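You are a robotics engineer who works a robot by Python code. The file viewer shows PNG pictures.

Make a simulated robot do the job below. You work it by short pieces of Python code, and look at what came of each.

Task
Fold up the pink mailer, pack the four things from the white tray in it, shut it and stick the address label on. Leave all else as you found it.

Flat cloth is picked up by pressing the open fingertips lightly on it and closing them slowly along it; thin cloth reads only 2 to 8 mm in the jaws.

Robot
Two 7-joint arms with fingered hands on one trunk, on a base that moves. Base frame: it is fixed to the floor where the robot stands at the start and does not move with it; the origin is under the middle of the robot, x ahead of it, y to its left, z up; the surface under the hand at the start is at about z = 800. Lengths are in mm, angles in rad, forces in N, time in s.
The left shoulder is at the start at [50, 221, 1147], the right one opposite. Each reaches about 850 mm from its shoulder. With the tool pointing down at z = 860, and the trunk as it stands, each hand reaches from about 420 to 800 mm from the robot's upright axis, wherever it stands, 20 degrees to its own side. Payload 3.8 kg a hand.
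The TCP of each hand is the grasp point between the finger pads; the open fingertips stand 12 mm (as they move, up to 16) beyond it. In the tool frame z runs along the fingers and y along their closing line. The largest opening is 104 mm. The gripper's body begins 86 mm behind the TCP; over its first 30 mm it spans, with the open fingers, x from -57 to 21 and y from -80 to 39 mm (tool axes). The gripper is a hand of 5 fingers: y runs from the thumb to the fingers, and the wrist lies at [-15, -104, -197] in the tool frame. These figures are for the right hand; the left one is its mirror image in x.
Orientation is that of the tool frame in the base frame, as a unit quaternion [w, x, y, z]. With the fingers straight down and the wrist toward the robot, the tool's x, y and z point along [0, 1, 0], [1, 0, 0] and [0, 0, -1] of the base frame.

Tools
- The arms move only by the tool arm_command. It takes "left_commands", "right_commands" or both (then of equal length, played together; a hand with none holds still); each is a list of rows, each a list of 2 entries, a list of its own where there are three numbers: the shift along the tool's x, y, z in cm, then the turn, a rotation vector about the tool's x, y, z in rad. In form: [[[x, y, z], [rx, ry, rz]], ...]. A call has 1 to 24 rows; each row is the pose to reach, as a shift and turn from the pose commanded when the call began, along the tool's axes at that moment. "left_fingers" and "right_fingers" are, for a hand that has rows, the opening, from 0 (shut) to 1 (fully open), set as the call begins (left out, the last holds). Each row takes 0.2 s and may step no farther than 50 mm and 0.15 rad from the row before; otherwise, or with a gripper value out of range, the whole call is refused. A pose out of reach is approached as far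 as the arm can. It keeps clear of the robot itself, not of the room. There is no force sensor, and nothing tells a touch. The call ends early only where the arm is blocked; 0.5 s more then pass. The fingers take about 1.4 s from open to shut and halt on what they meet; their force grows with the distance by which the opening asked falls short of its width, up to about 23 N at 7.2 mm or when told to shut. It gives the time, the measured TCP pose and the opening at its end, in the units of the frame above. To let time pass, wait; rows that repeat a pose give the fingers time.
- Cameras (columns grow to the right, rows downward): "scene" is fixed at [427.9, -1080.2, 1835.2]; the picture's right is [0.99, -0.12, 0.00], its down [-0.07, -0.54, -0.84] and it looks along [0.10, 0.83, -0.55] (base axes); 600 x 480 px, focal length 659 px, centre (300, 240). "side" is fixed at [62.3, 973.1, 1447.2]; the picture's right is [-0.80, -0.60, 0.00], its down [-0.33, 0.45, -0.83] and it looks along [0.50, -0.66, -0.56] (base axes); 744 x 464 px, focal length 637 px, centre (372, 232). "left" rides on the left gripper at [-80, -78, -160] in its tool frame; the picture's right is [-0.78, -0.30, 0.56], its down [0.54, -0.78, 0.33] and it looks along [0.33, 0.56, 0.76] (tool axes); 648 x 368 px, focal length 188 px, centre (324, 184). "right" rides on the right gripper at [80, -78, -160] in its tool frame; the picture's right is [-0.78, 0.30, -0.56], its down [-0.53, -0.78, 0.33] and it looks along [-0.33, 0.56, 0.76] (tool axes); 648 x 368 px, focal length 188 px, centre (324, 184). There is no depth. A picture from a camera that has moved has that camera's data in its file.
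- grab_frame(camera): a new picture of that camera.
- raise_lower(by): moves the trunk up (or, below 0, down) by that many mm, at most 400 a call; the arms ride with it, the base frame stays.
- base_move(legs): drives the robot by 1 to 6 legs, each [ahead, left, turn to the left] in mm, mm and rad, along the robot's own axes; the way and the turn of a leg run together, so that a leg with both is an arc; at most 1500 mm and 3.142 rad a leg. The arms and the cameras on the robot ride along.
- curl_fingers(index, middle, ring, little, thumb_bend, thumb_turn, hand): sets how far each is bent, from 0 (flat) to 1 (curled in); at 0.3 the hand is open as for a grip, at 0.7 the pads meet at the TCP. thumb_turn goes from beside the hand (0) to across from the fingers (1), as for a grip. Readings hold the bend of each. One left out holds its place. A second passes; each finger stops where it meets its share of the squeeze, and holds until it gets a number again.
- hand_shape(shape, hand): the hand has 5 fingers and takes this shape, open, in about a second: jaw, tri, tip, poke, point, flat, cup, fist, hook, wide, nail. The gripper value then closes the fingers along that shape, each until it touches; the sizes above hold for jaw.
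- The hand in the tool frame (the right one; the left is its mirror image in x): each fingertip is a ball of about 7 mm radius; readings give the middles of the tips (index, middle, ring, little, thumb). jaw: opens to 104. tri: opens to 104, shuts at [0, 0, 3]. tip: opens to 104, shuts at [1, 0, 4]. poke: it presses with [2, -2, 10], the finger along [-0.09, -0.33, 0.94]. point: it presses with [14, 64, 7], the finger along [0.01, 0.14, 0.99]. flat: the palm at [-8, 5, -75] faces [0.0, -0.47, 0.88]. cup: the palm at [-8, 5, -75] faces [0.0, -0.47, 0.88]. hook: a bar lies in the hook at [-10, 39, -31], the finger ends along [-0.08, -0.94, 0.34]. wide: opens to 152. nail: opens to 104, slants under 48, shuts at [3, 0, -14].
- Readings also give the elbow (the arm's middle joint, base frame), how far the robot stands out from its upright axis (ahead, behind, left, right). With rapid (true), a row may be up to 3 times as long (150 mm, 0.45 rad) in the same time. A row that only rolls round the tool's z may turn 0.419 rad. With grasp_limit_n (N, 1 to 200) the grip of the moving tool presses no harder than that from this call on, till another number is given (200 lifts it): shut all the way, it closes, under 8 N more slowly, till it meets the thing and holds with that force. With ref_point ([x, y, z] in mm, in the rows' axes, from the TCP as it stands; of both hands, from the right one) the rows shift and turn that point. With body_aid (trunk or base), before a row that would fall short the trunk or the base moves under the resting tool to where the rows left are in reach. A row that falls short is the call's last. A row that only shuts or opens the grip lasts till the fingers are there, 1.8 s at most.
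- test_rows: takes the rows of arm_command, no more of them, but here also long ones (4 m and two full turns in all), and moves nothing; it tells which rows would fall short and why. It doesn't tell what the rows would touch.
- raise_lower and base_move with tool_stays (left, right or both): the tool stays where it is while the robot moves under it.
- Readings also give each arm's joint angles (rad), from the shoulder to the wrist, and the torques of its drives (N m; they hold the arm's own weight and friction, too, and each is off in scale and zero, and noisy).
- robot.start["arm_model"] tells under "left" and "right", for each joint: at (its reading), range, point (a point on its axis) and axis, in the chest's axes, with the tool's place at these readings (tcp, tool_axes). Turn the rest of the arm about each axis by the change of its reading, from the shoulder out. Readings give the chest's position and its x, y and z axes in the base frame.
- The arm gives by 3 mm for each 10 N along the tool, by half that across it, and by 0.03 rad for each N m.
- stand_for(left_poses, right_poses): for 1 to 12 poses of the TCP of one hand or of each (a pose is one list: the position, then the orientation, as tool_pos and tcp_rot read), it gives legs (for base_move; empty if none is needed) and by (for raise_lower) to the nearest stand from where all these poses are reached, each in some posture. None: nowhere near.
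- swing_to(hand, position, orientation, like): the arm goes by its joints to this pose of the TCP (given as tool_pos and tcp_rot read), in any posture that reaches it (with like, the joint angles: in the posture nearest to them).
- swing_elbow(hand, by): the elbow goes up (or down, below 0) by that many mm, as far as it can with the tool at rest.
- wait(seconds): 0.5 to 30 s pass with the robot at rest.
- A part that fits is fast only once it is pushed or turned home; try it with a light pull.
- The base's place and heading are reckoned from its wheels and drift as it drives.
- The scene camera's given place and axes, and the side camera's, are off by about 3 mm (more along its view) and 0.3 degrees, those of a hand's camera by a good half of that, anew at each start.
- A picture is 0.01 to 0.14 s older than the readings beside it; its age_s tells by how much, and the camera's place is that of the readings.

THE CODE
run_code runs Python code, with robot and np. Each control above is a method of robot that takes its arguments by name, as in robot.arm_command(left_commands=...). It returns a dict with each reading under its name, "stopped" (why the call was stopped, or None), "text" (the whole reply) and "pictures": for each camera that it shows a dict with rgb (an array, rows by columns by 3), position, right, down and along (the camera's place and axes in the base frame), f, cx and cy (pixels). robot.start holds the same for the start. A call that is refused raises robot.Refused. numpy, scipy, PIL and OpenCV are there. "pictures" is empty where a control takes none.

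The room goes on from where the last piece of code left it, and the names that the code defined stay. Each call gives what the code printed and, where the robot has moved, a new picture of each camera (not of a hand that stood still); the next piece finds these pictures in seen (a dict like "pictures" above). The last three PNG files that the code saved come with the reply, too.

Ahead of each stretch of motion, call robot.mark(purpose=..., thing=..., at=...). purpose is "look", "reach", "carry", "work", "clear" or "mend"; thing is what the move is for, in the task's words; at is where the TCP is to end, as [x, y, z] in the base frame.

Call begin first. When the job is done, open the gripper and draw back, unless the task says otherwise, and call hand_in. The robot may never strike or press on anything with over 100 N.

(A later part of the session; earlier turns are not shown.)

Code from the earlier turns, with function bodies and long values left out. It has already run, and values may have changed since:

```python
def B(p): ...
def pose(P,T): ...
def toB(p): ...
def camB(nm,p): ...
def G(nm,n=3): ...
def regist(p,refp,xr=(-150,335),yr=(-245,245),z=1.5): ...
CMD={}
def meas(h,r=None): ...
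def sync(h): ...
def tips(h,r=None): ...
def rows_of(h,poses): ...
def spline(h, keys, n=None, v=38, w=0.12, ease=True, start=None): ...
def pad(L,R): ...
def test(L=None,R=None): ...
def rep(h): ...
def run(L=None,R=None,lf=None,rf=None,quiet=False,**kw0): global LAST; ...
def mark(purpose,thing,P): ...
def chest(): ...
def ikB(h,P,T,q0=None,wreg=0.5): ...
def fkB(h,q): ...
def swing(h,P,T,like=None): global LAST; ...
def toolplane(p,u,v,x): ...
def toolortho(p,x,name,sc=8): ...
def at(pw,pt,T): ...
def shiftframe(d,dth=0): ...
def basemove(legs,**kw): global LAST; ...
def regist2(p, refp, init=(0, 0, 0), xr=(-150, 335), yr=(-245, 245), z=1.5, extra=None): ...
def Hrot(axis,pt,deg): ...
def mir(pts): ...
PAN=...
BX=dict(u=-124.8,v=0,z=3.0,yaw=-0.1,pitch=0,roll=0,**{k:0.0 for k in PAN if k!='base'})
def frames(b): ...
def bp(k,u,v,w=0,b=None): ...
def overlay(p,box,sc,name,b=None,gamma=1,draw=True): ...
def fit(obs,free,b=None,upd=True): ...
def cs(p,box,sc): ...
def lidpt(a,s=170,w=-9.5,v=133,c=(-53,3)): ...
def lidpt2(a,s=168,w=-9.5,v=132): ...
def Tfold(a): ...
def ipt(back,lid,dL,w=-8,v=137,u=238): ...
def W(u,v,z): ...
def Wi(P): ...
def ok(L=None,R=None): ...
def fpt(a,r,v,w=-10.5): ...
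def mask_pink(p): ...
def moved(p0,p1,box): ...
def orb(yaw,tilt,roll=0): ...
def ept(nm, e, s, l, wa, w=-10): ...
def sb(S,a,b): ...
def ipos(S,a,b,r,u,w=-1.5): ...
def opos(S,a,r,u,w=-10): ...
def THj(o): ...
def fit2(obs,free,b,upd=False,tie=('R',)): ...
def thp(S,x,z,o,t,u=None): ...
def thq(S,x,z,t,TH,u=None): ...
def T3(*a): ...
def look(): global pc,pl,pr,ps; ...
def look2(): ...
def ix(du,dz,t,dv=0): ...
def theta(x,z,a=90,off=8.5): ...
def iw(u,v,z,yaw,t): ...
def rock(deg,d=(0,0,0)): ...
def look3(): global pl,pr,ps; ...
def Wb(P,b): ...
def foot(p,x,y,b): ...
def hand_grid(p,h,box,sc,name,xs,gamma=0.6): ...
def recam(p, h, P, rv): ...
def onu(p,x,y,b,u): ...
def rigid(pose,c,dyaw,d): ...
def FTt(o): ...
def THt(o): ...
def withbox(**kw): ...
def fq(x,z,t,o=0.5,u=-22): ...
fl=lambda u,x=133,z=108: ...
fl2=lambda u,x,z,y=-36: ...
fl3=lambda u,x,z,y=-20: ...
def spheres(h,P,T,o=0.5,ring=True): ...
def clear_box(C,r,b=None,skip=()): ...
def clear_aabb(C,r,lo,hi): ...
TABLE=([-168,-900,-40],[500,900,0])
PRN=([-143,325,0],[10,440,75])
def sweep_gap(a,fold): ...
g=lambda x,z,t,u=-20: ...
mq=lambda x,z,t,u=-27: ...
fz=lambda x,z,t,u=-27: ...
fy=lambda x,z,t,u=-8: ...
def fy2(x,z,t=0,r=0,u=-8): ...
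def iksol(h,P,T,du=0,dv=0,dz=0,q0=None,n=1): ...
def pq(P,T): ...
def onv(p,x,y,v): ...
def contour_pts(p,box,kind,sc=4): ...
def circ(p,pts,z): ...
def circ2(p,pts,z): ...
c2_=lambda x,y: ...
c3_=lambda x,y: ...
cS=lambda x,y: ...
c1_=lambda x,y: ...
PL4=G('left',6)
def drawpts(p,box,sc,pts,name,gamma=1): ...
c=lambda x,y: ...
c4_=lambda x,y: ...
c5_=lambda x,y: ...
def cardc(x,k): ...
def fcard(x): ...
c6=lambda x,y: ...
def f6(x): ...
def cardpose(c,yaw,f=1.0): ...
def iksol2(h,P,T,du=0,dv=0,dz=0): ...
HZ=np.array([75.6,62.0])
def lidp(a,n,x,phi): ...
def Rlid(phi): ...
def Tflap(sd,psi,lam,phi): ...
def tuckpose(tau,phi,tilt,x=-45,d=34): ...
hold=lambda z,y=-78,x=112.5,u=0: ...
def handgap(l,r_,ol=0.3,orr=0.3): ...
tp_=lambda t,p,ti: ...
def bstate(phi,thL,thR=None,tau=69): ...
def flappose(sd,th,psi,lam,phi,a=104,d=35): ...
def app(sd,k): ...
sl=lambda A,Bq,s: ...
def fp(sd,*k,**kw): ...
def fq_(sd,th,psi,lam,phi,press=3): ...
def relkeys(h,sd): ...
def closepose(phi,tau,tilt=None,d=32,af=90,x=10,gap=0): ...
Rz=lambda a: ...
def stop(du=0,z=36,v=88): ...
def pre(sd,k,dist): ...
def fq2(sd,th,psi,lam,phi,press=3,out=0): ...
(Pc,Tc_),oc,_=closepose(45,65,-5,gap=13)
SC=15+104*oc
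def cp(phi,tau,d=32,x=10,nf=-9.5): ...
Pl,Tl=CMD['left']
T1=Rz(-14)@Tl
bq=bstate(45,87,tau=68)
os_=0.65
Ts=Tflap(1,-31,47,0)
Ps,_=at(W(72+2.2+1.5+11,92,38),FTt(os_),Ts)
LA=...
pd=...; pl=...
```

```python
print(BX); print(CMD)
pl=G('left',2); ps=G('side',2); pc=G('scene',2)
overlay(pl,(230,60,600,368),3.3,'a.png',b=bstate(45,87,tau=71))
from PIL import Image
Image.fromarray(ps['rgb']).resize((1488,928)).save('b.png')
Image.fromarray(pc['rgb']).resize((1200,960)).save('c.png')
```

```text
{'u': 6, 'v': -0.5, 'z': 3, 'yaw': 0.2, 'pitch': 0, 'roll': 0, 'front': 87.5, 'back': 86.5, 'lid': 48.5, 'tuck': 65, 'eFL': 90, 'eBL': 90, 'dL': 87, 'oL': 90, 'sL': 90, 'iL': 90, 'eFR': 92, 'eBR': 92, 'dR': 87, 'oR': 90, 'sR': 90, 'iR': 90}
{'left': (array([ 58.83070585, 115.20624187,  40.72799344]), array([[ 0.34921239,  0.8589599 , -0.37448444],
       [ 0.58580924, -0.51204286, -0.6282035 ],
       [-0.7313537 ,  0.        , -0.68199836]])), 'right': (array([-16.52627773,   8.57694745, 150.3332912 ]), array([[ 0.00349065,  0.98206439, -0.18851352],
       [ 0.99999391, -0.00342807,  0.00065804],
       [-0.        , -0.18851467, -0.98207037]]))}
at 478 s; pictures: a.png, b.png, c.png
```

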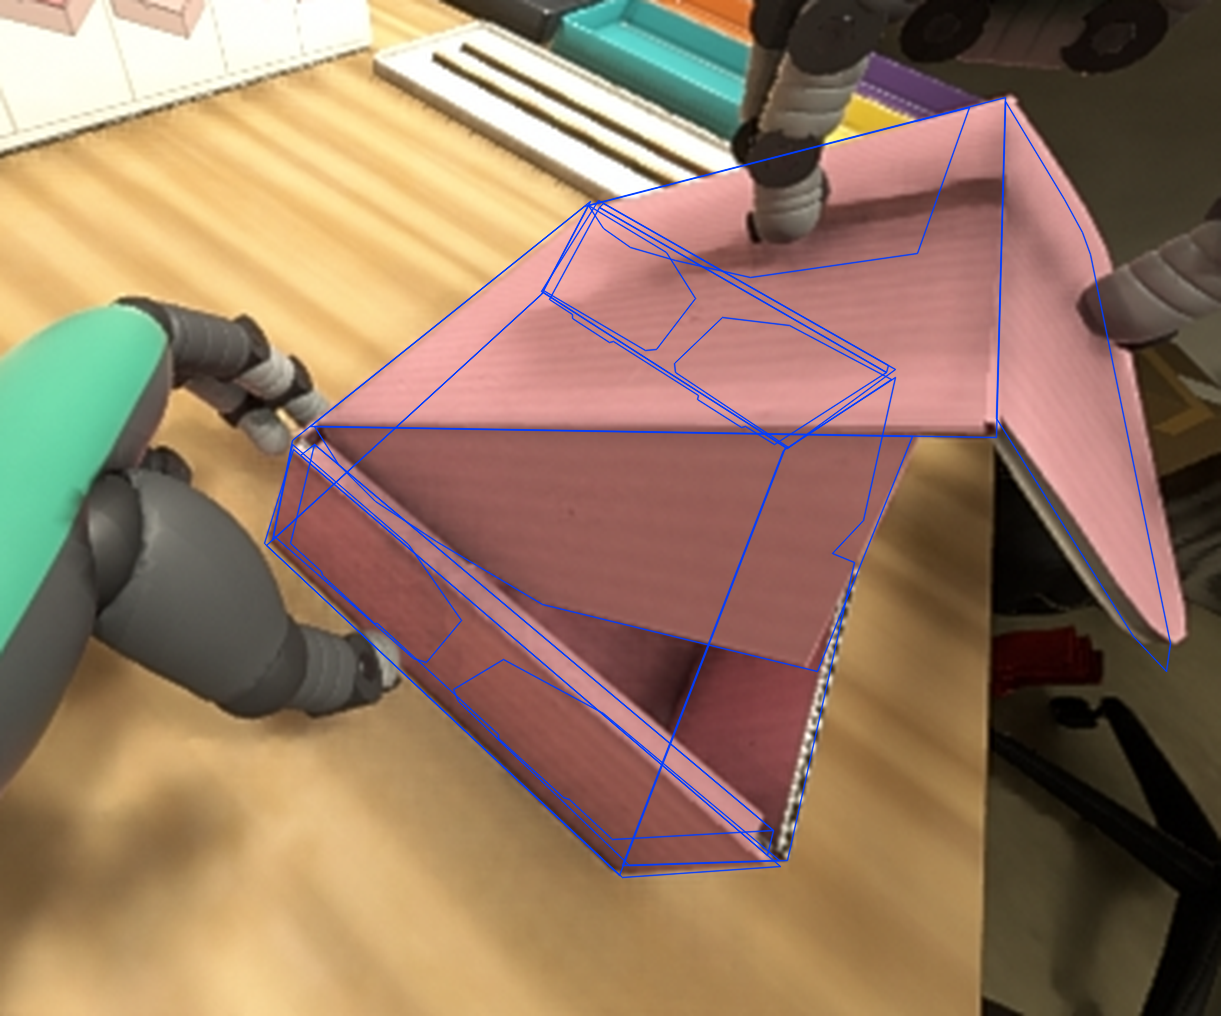

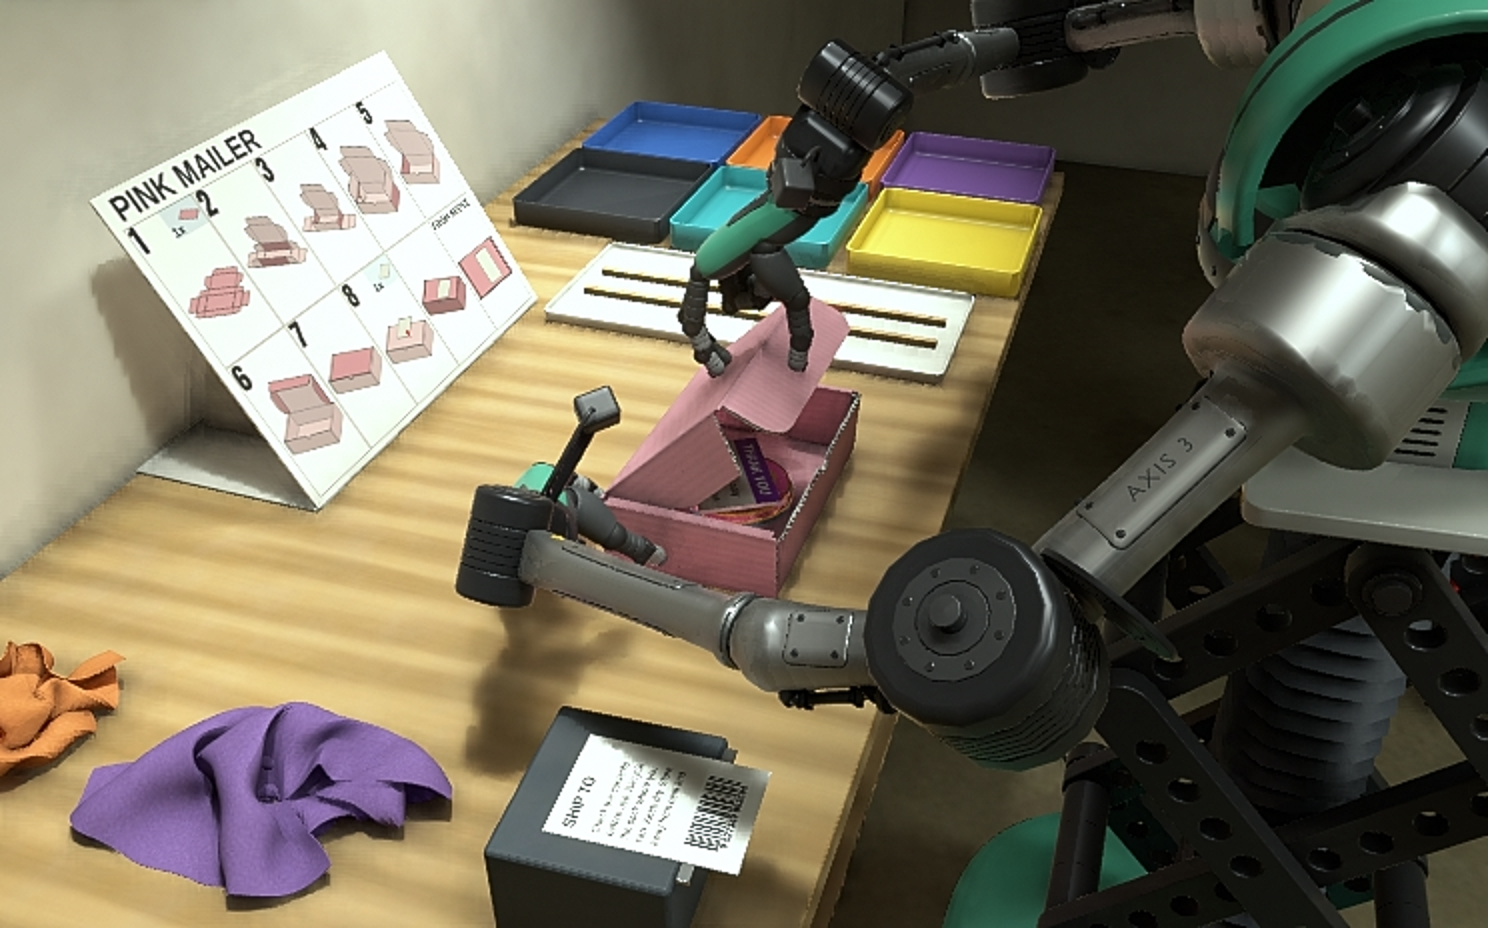

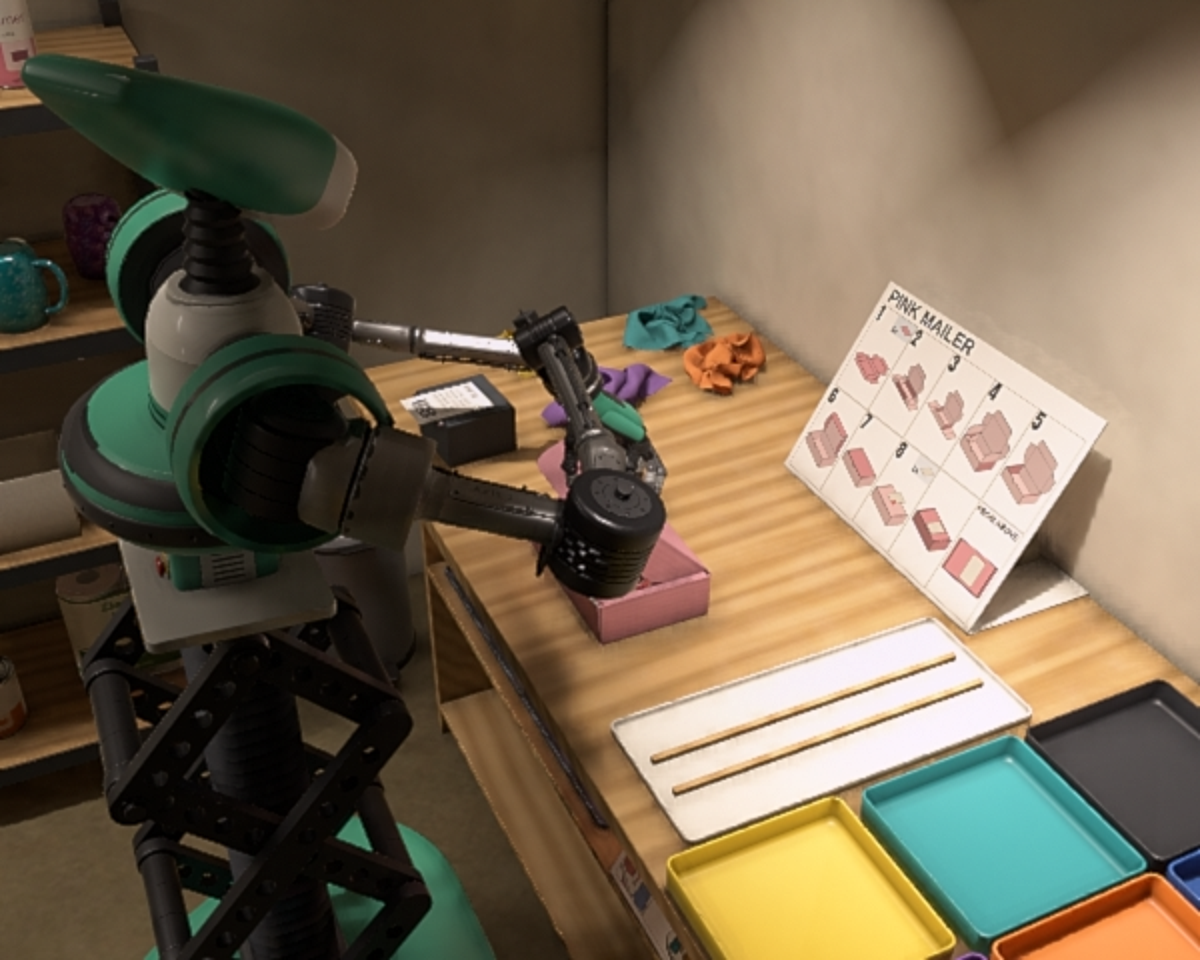

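```python
print(oc,SC,HZ)
for k in ['lid','tuck','front','back']: print(k,PAN[k])
for ph,ta in [(45,71),(46,85),(52,103),(60,103),(66,103),(74,103)]:
    P,T=cp(ph,ta)
    th=P+T@THt(oc); ft=P+T@FTt(oc)
    t=np.radians(ta)
    tip=lidp(139+55*np.cos(t),55*np.sin(t),0,ph)
    print(ph,ta,np.round(P,1),'tilt',np.round(np.degrees(np.arctan2(T[0,2],-T[2,2])),1),'thumb',np.round(Wi(th),1),'finger',np.round(Wi(ft),1),'tuck tip',np.round(Wi(tip),1))
rep('right'); rep('left')
```

```text
0.48793600691269773 65.74534471892056 [75.6 62. ]
lid ('back', (0, -1, 0), (131, 0, 0), [(131, -105), (131, 105), (270, 105), (270, -105)])
tuck ('lid', (0, -1, 0), (270, 0, 0), [(270, -100), (270, 100), (308, 100), (319, 95), (323, 85), (323, -85), (319, -95), (308, -100)])
front ('base', (0, 1, 0), (-72, 0, 0), [(-72, -113), (-72, 113), (-131, 113), (-131, 11), (-121, 0), (-131, -11), (-131, -113)])
back ('base', (0, -1, 0), (72, 0, 0), [(72, -113), (72, 113), (131, 113), (131, -113)])
45 71 [-16.1   9.4 150.3] tilt -10.9 thumb [-55.3  10.  154.2] finger [  9.   10.  140.3] tuck tip [-72.1  -0.  136.2]
46 85 [-14.9   9.4 143.3] tilt -5.9 thumb [-54.3  10.  144.2] finger [ 10.9  10.  136. ] tuck tip [-65.9  -0.  122.5]
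52 103 [-16.2   9.4 126.2] tilt 2.5 thumb [-55.4  10.  122.3] finger [ 10.3  10.  123.6] tuck tip [-57.2  -0.   97.7]
60 103 [-24.2   9.4 112. ] tilt 10.5 thumb [-62.5  10.  103.5] finger [  2.4  10.  113.9] tuck tip [-60.9  -0.   78.9]
66 103 [-28.9   9.4 100.7] tilt 16.5 thumb [-66.1  10.   88.8] finger [ -2.6  10.  106. ] tuck tip [-61.9   0.   64.5]
74 103 [-33.2   9.4  84.9] tilt 24.5 thumb [-68.5  10.   68.8] finger [-8.  10.  94.7] tuck tip [-60.9  -0.   45.4]
right P [-15.5   9.1 151.6] err [1.  0.5 1.3] rot [ 0.003 -0.004  0.001] w 51.2 elbow [-159. -325.  330.]
   q [1.272, 0.457, -1.372, 1.932, 0.817, -1.632, 1.377] tau [15.45, 0.54, 9.68, 2.2, -0.4, 0.24, 0.2]
   tips tool [[9.0, 32.2, 3.8], [-8.9, 33.4, 4.2], [-25.4, -6.9, -55.1], [-37.0, -7.9, -62.5], [0.8, -33.2, 3.3]]
   index [ 15.4  18.1 141.9] thumb [-48.8  10.  154.5]
left P [ 59.7 116.7  39.9] err [ 0.9  1.5 -0.8] rot [-0.006  0.004 -0.002] w 68.1 elbow [-261.  390.  240.]
   q [0.71, 0.682, -0.834, 1.229, -1.22, 0.97, 2.813] tau [14.23, 3.97, 4.51, 4.75, 0.84, -0.09, 0.11]
   tips tool [[-9.3, 39.7, 4.2], [9.5, 40.8, 4.2], [24.9, -6.8, -55.0], [36.6, -9.2, -61.6], [0.4, -41.9, 3.0]]
   index [89.  88.2 43.9] thumb [ 22.8 136.6  37.6]
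at 478 s; pictures: none, as the robot has not moved
```

```python
mark('work','pink mailer lid and tuck flap',cp(74,103)[0])
R=spline('right',[cp(46,85),cp(49,95),cp(53,103)],v=8,w=0.05)
print(len(R))
run(None,R)
pl=G('left',2)
overlay(pl,(230,60,600,368),3.3,'a.png',b=bstate(53,87,tau=103))
```

```text
7
EXTRA ["right joints allow a turn about the tool's z of: [1.571, -4.189]"]
right P [-17.1   9.  128.2] err [ 0.3 -0.4  3.7] rot [-0.003  0.004  0.005] w 51.8 elbow [-169. -337.  316.]
   q [1.236, 0.494, -1.522, 2.056, 0.487, -1.583, 1.522] tau [13.56, 0.14, 8.32, 1.56, -0.57, 0.07, 0.19]
   tips tool [[9.0, 33.8, 4.1], [-8.9, 33.4, 4.2], [-25.4, -6.9, -55.1], [-37.0, -7.9, -62.5], [2.2, -33.9, 2.3]]
   index [ 16.8  18.3 126. ] thumb [-50.8  10.9 124. ]
at 480 s; pictures: scene, right, side, a.png
```

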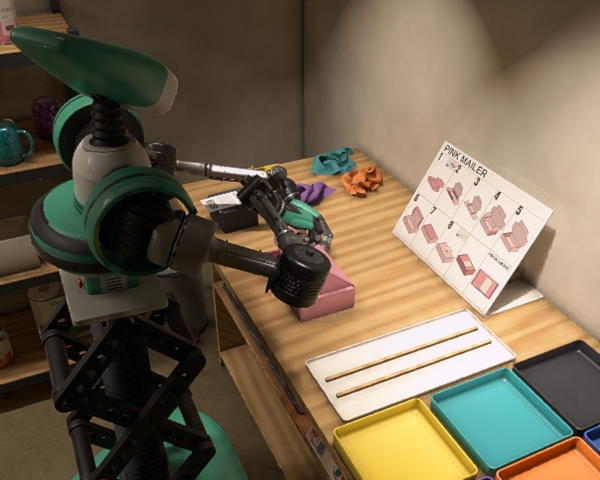

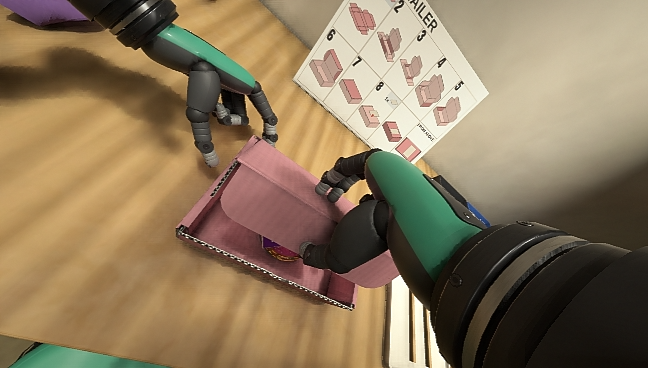

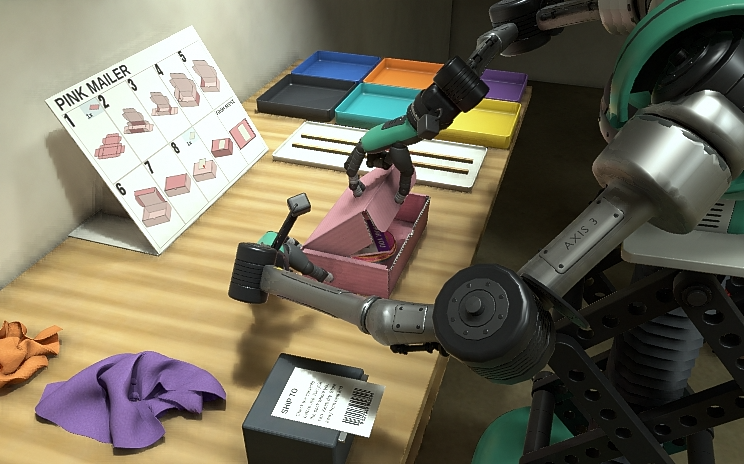

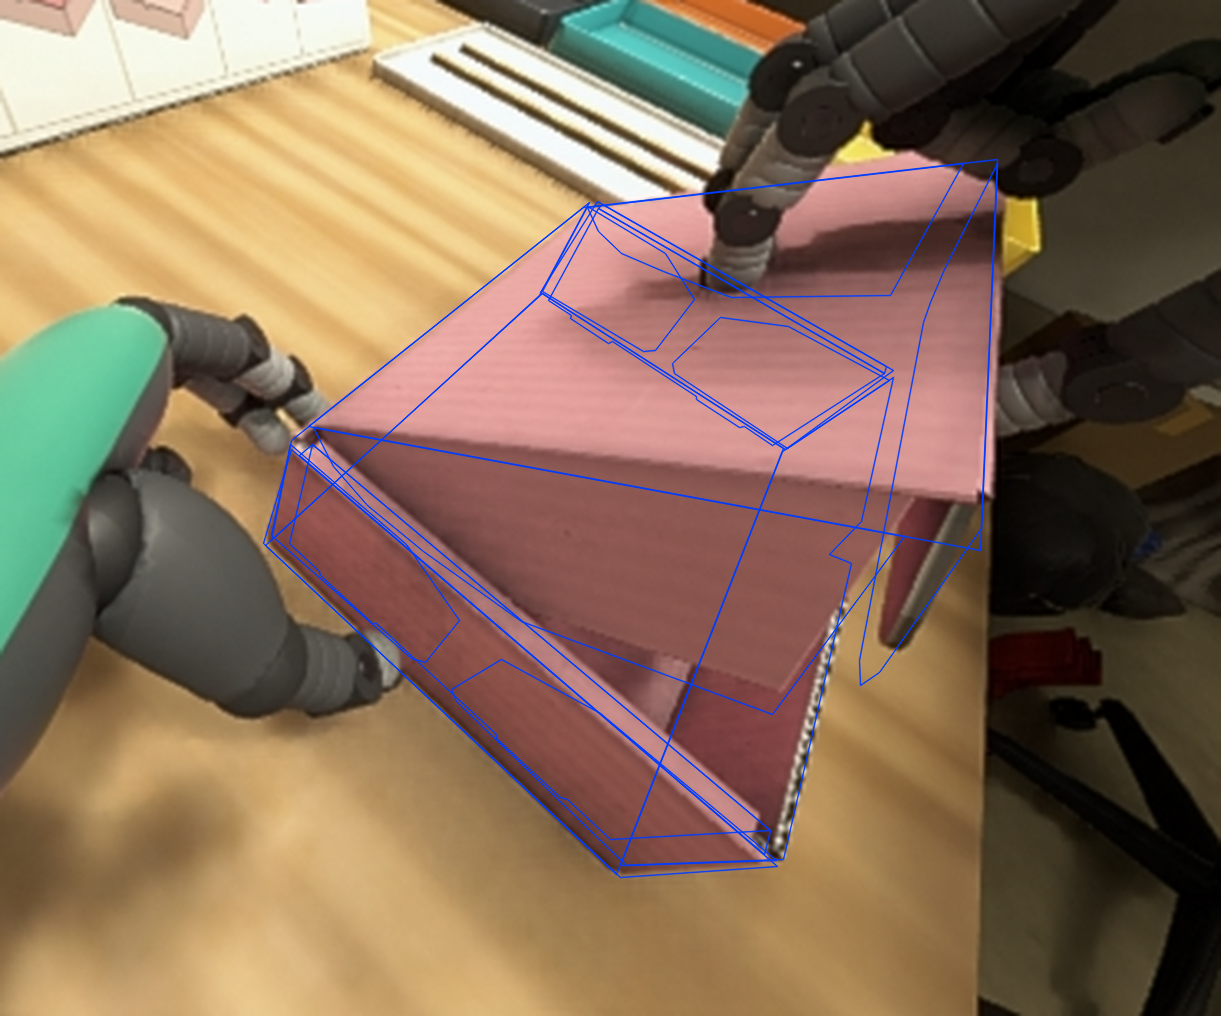

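```python
overlay(pl,(400,130,560,340),5,'a.png',b=dict(bstate(49.5,87,tau=103),u=6.8))
```

```text
at 480 s; pictures: a.png
```

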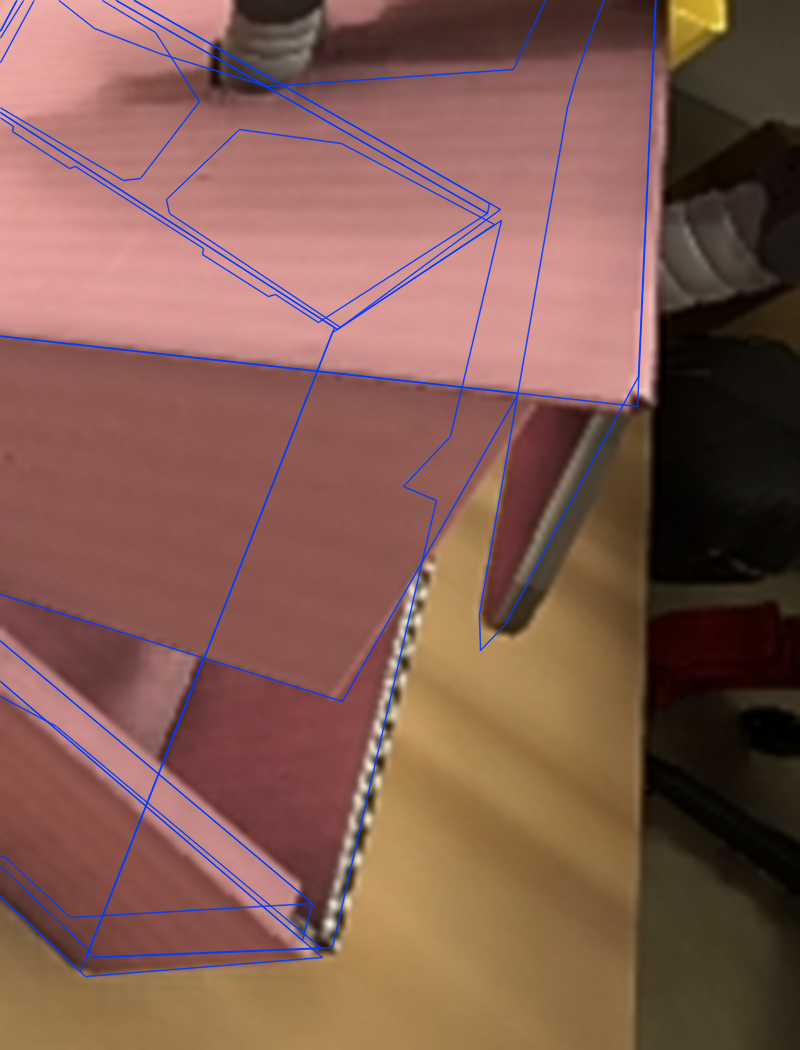

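```python
R=spline('right',[cp(60,104),cp(66,104),cp(73,104,d=30)],v=10,w=0.06)
print(len(R))
run(None,R)
pl=G('left',2)
overlay(pl,(230,60,600,368),3.3,'a.png',b=dict(bstate(70,87,tau=102),u=6.8))
pr=G('right',2); overlay(pr,(150,100,420,330),4,'b.png',draw=False)
```

```text
7
EXTRA ["right joints allow a turn about the tool's z of: [1.222, -1.745]"]
right P [-30.7   8.2  92.1] err [ 0.9 -1.2  4.5] rot [-0.001  0.001  0.005] w 51.6 elbow [-179. -329.  293.]
   q [1.164, 0.483, -1.768, 2.121, -0.017, -1.627, 1.74] tau [11.46, -0.06, 7.13, 2.08, -0.31, -0.01, 0.17]
   tips tool [[9.0, 33.8, 4.1], [-8.9, 33.4, 4.2], [-25.4, -6.9, -55.1], [-37.0, -7.9, -62.5], [0.2, -33.8, 2.5]]
   index [  2.3  17.5 100.5] thumb [-61.3   8.1  77.5]
at 482 s; pictures: scene, right, side, a.png, b.png
```

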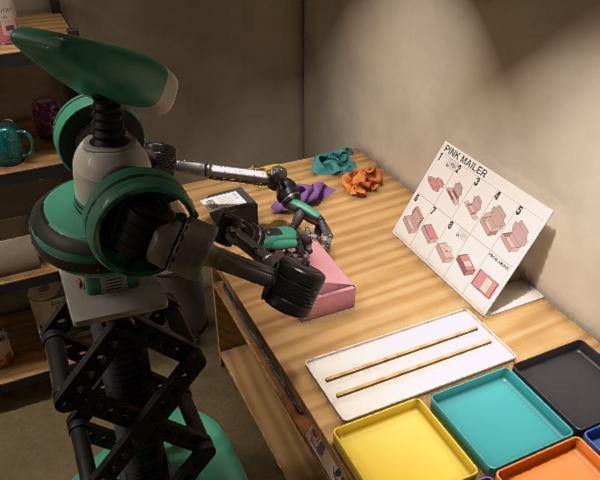

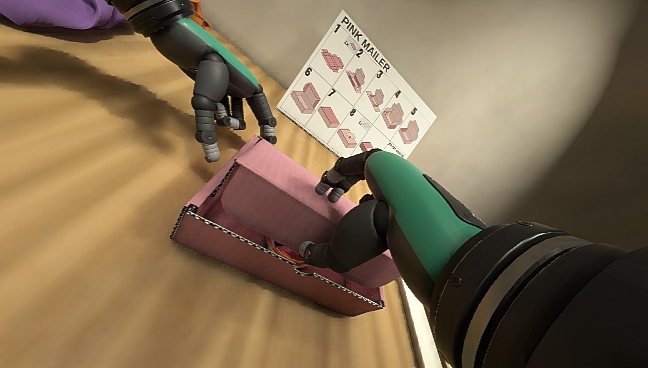

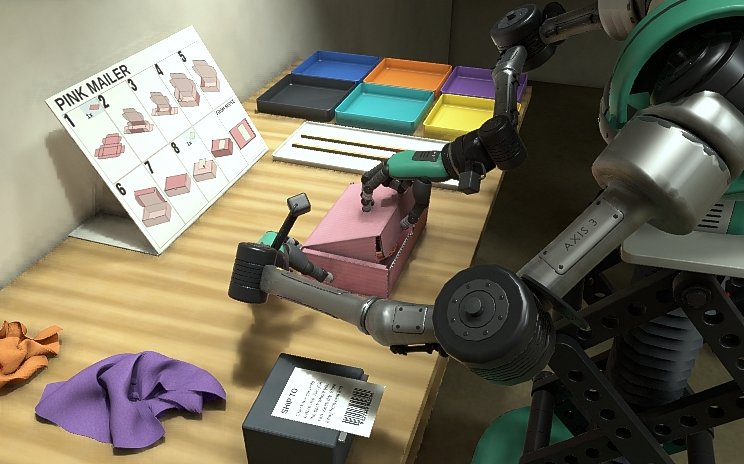

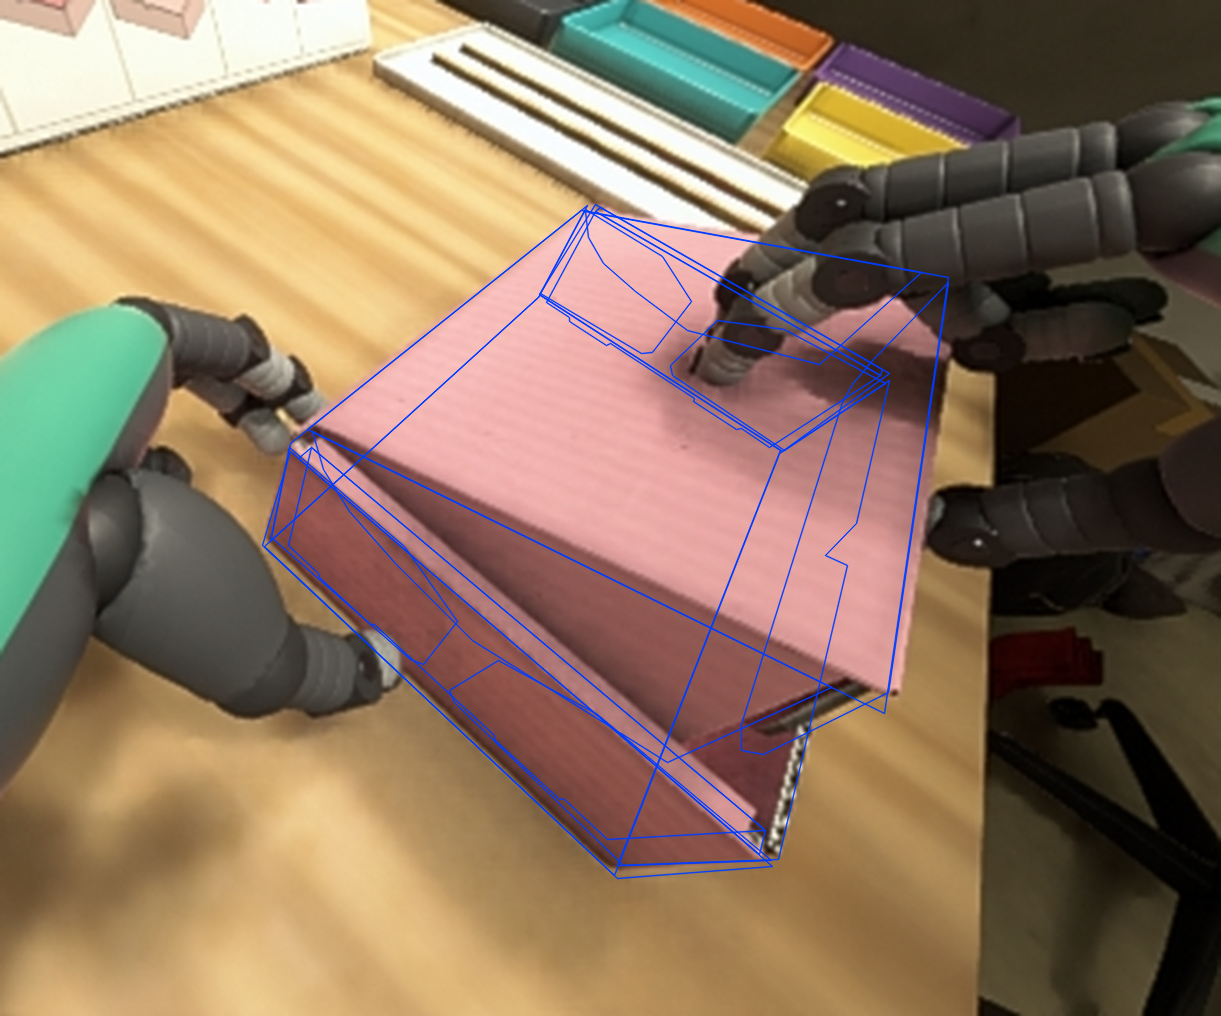

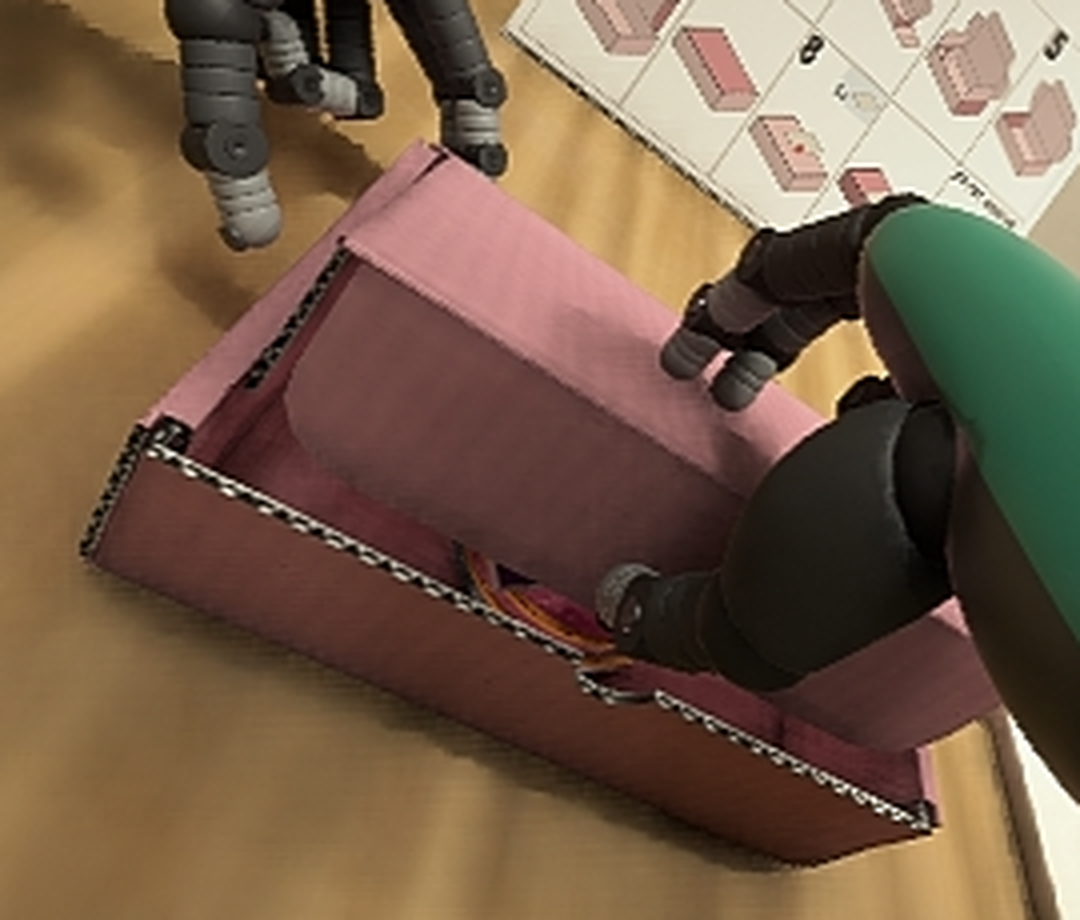

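```python
def fp(phi,zth,a=86,x=9.5,dz=-4.5,nf=-6.5):
    F=lidp(a,nf,x,phi); el=np.degrees(np.arcsin((F[2]-zth)/67.5))
    T=orb(0,el)
    P,T=at(F,FTt(oc),T); return (P+[0,0,dz],T)
keys=[fp(76,72.5,a=85),fp(83,73,a=86),fp(90,76,a=87)]
for P,T in keys:
    print(np.round(P,1),np.round(Wi(P+T@THt(oc)),1),np.round(Wi(P+T@FTt(oc)),1),iksol2('right',P,T,0)[1:] )
print(CMD['right'][0], np.round(Wi(CMD['right'][0]+CMD['right'][1]@THt(oc)),1),np.round(Wi(CMD['right'][0]+CMD['right'][1]@FTt(oc)),1))
R=spline('right',keys,v=8,w=0.08); print(len(R), ok(None,R))
```

```text
[-31.7   8.9  80.4] [-69.4   9.5  69.9] [-5.3  9.5 84.4] (np.float64(5.934493617503293e-10), np.float64(0.4253968360233271))
[-35.6   8.9  75.6] [-74.6   9.5  70.1] [-9.   9.5 74.4] (np.float64(1.7650871282282367e-10), np.float64(0.4601374419495339))
[-37.2   8.8  71.6] [-76.6   9.5  72.8] [-11.4   9.5  64. ] (np.float64(3.77237218410639e-10), np.float64(0.547268420716392))
[-31.53141505   9.36905104  87.58749561] [-67.7  10.   73.1] [-5.9 10.  95.6]
8 True
at 482 s; pictures: scene, side
```

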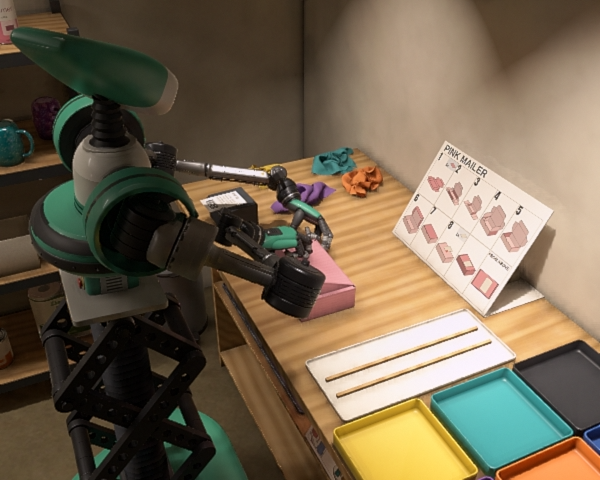

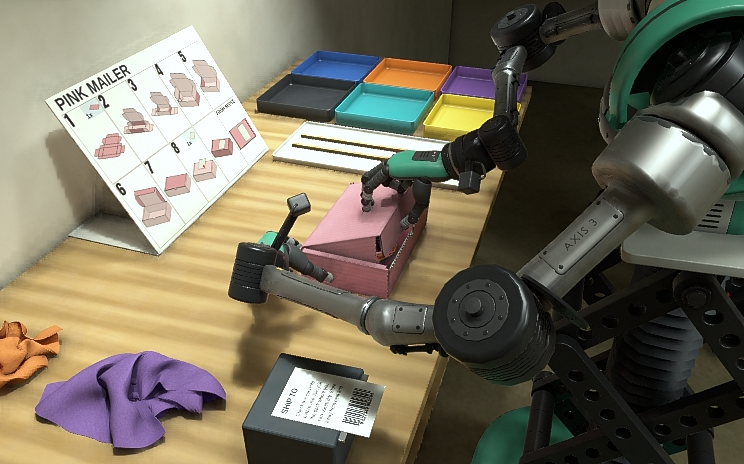

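```python
mark('work','pink mailer lid',keys[-1][0])
run(None,R)
pl=G('left',2)
overlay(pl,(230,60,600,368),3.3,'a.png',b=dict(bstate(88,87,tau=85),u=6.8))
pr=G('right',2); overlay(pr,(150,100,420,330),4,'b.png',draw=False)
```

```text
EXTRA ["right joints allow a turn about the tool's z of: [1.745, -4.014]"]
right P [-35.4   8.1  74.7] err [ 1.7 -0.8  3.1] rot [-0.002 -0.009 -0.001] w 49.7 elbow [-172. -332.  301.]
   q [1.176, 0.483, -1.548, 1.967, 0.576, -1.508, 1.504] tau [12.01, -0.17, 7.33, 3.19, 0.07, 0.31, 0.18]
   tips tool [[9.0, 33.8, 4.1], [-8.7, 31.0, 3.9], [-25.4, -6.9, -55.1], [-37.0, -7.9, -62.5], [-0.2, -33.1, 3.2]]
   index [-2.2 17.1 67.2] thumb [-68.7   7.8  74.9]
at 484 s; pictures: scene, right, side, a.png, b.png
```

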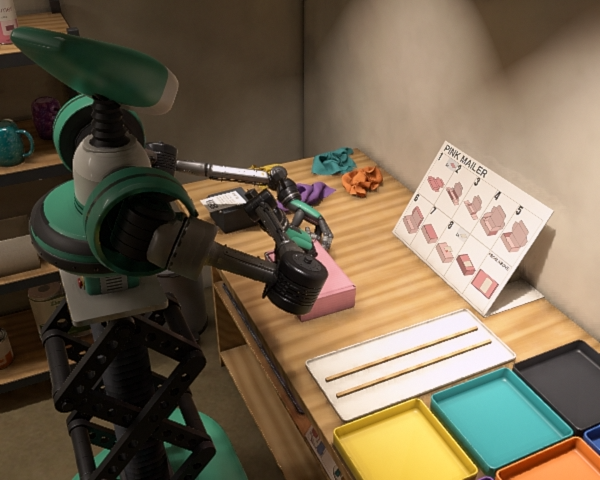

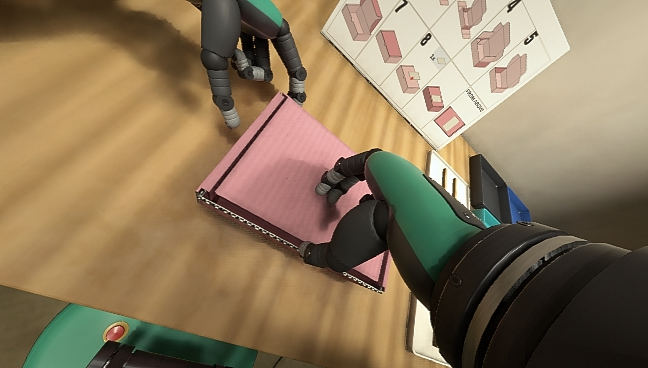

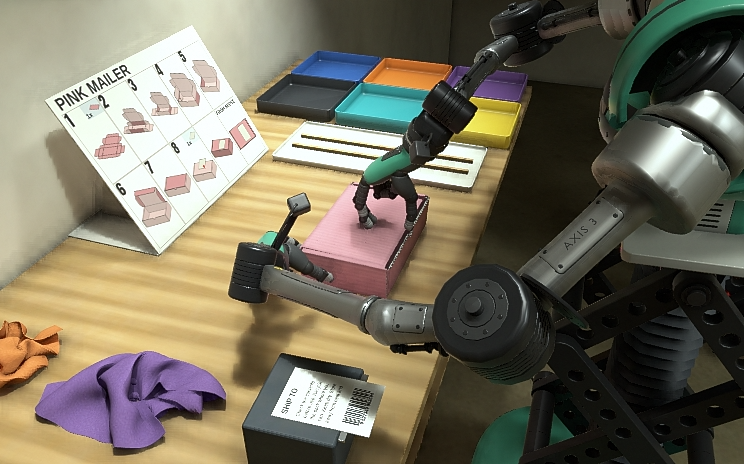

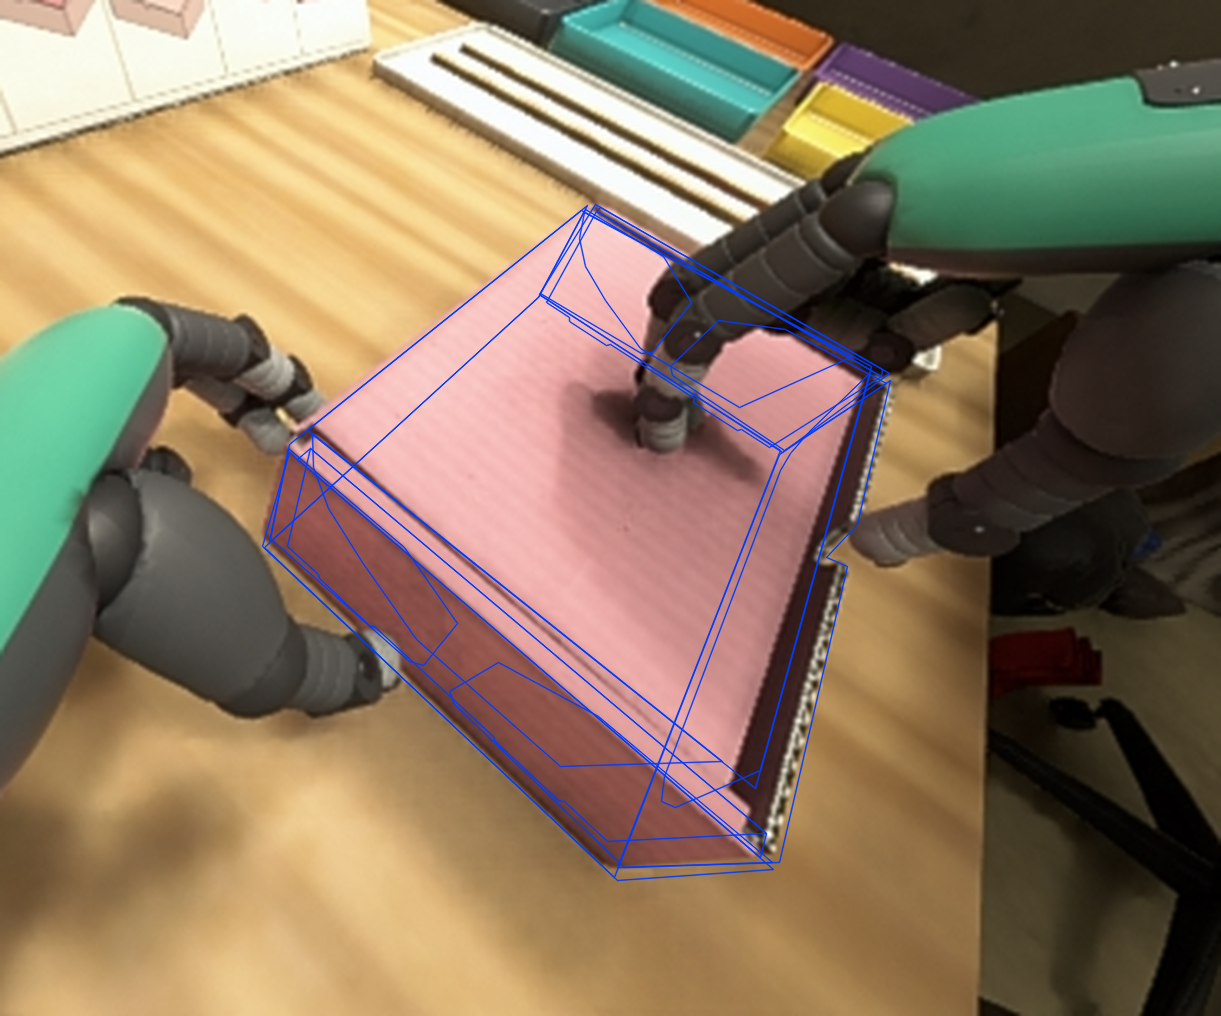

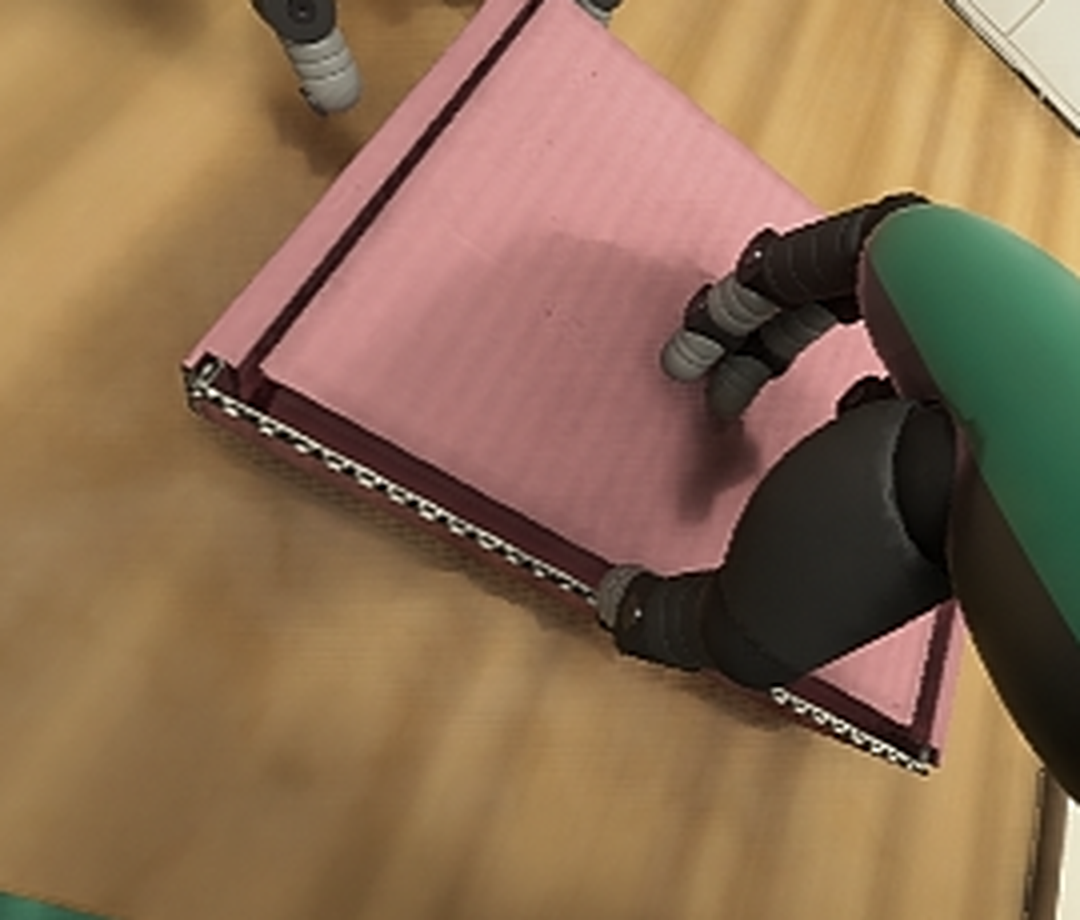

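```python
ps=G('side',4); pc=G('scene',4)
overlay(ps,(230,335,410,464),7,'a.png',draw=False)
overlay(pc,(185,175,275,245),12,'b.png',draw=False)
Image.fromarray(PL4['rgb']).resize((1296,736),Image.LANCZOS).save('c.png')
print(PL4['position'], PRN, TABLE)
```

```text
[-159.44157945  231.42732952  334.8       ] ([-143, 325, 0], [10, 440, 75]) ([-168, -900, -40], [500, 900, 0])
at 484 s; pictures: a.png, b.png, c.png
```

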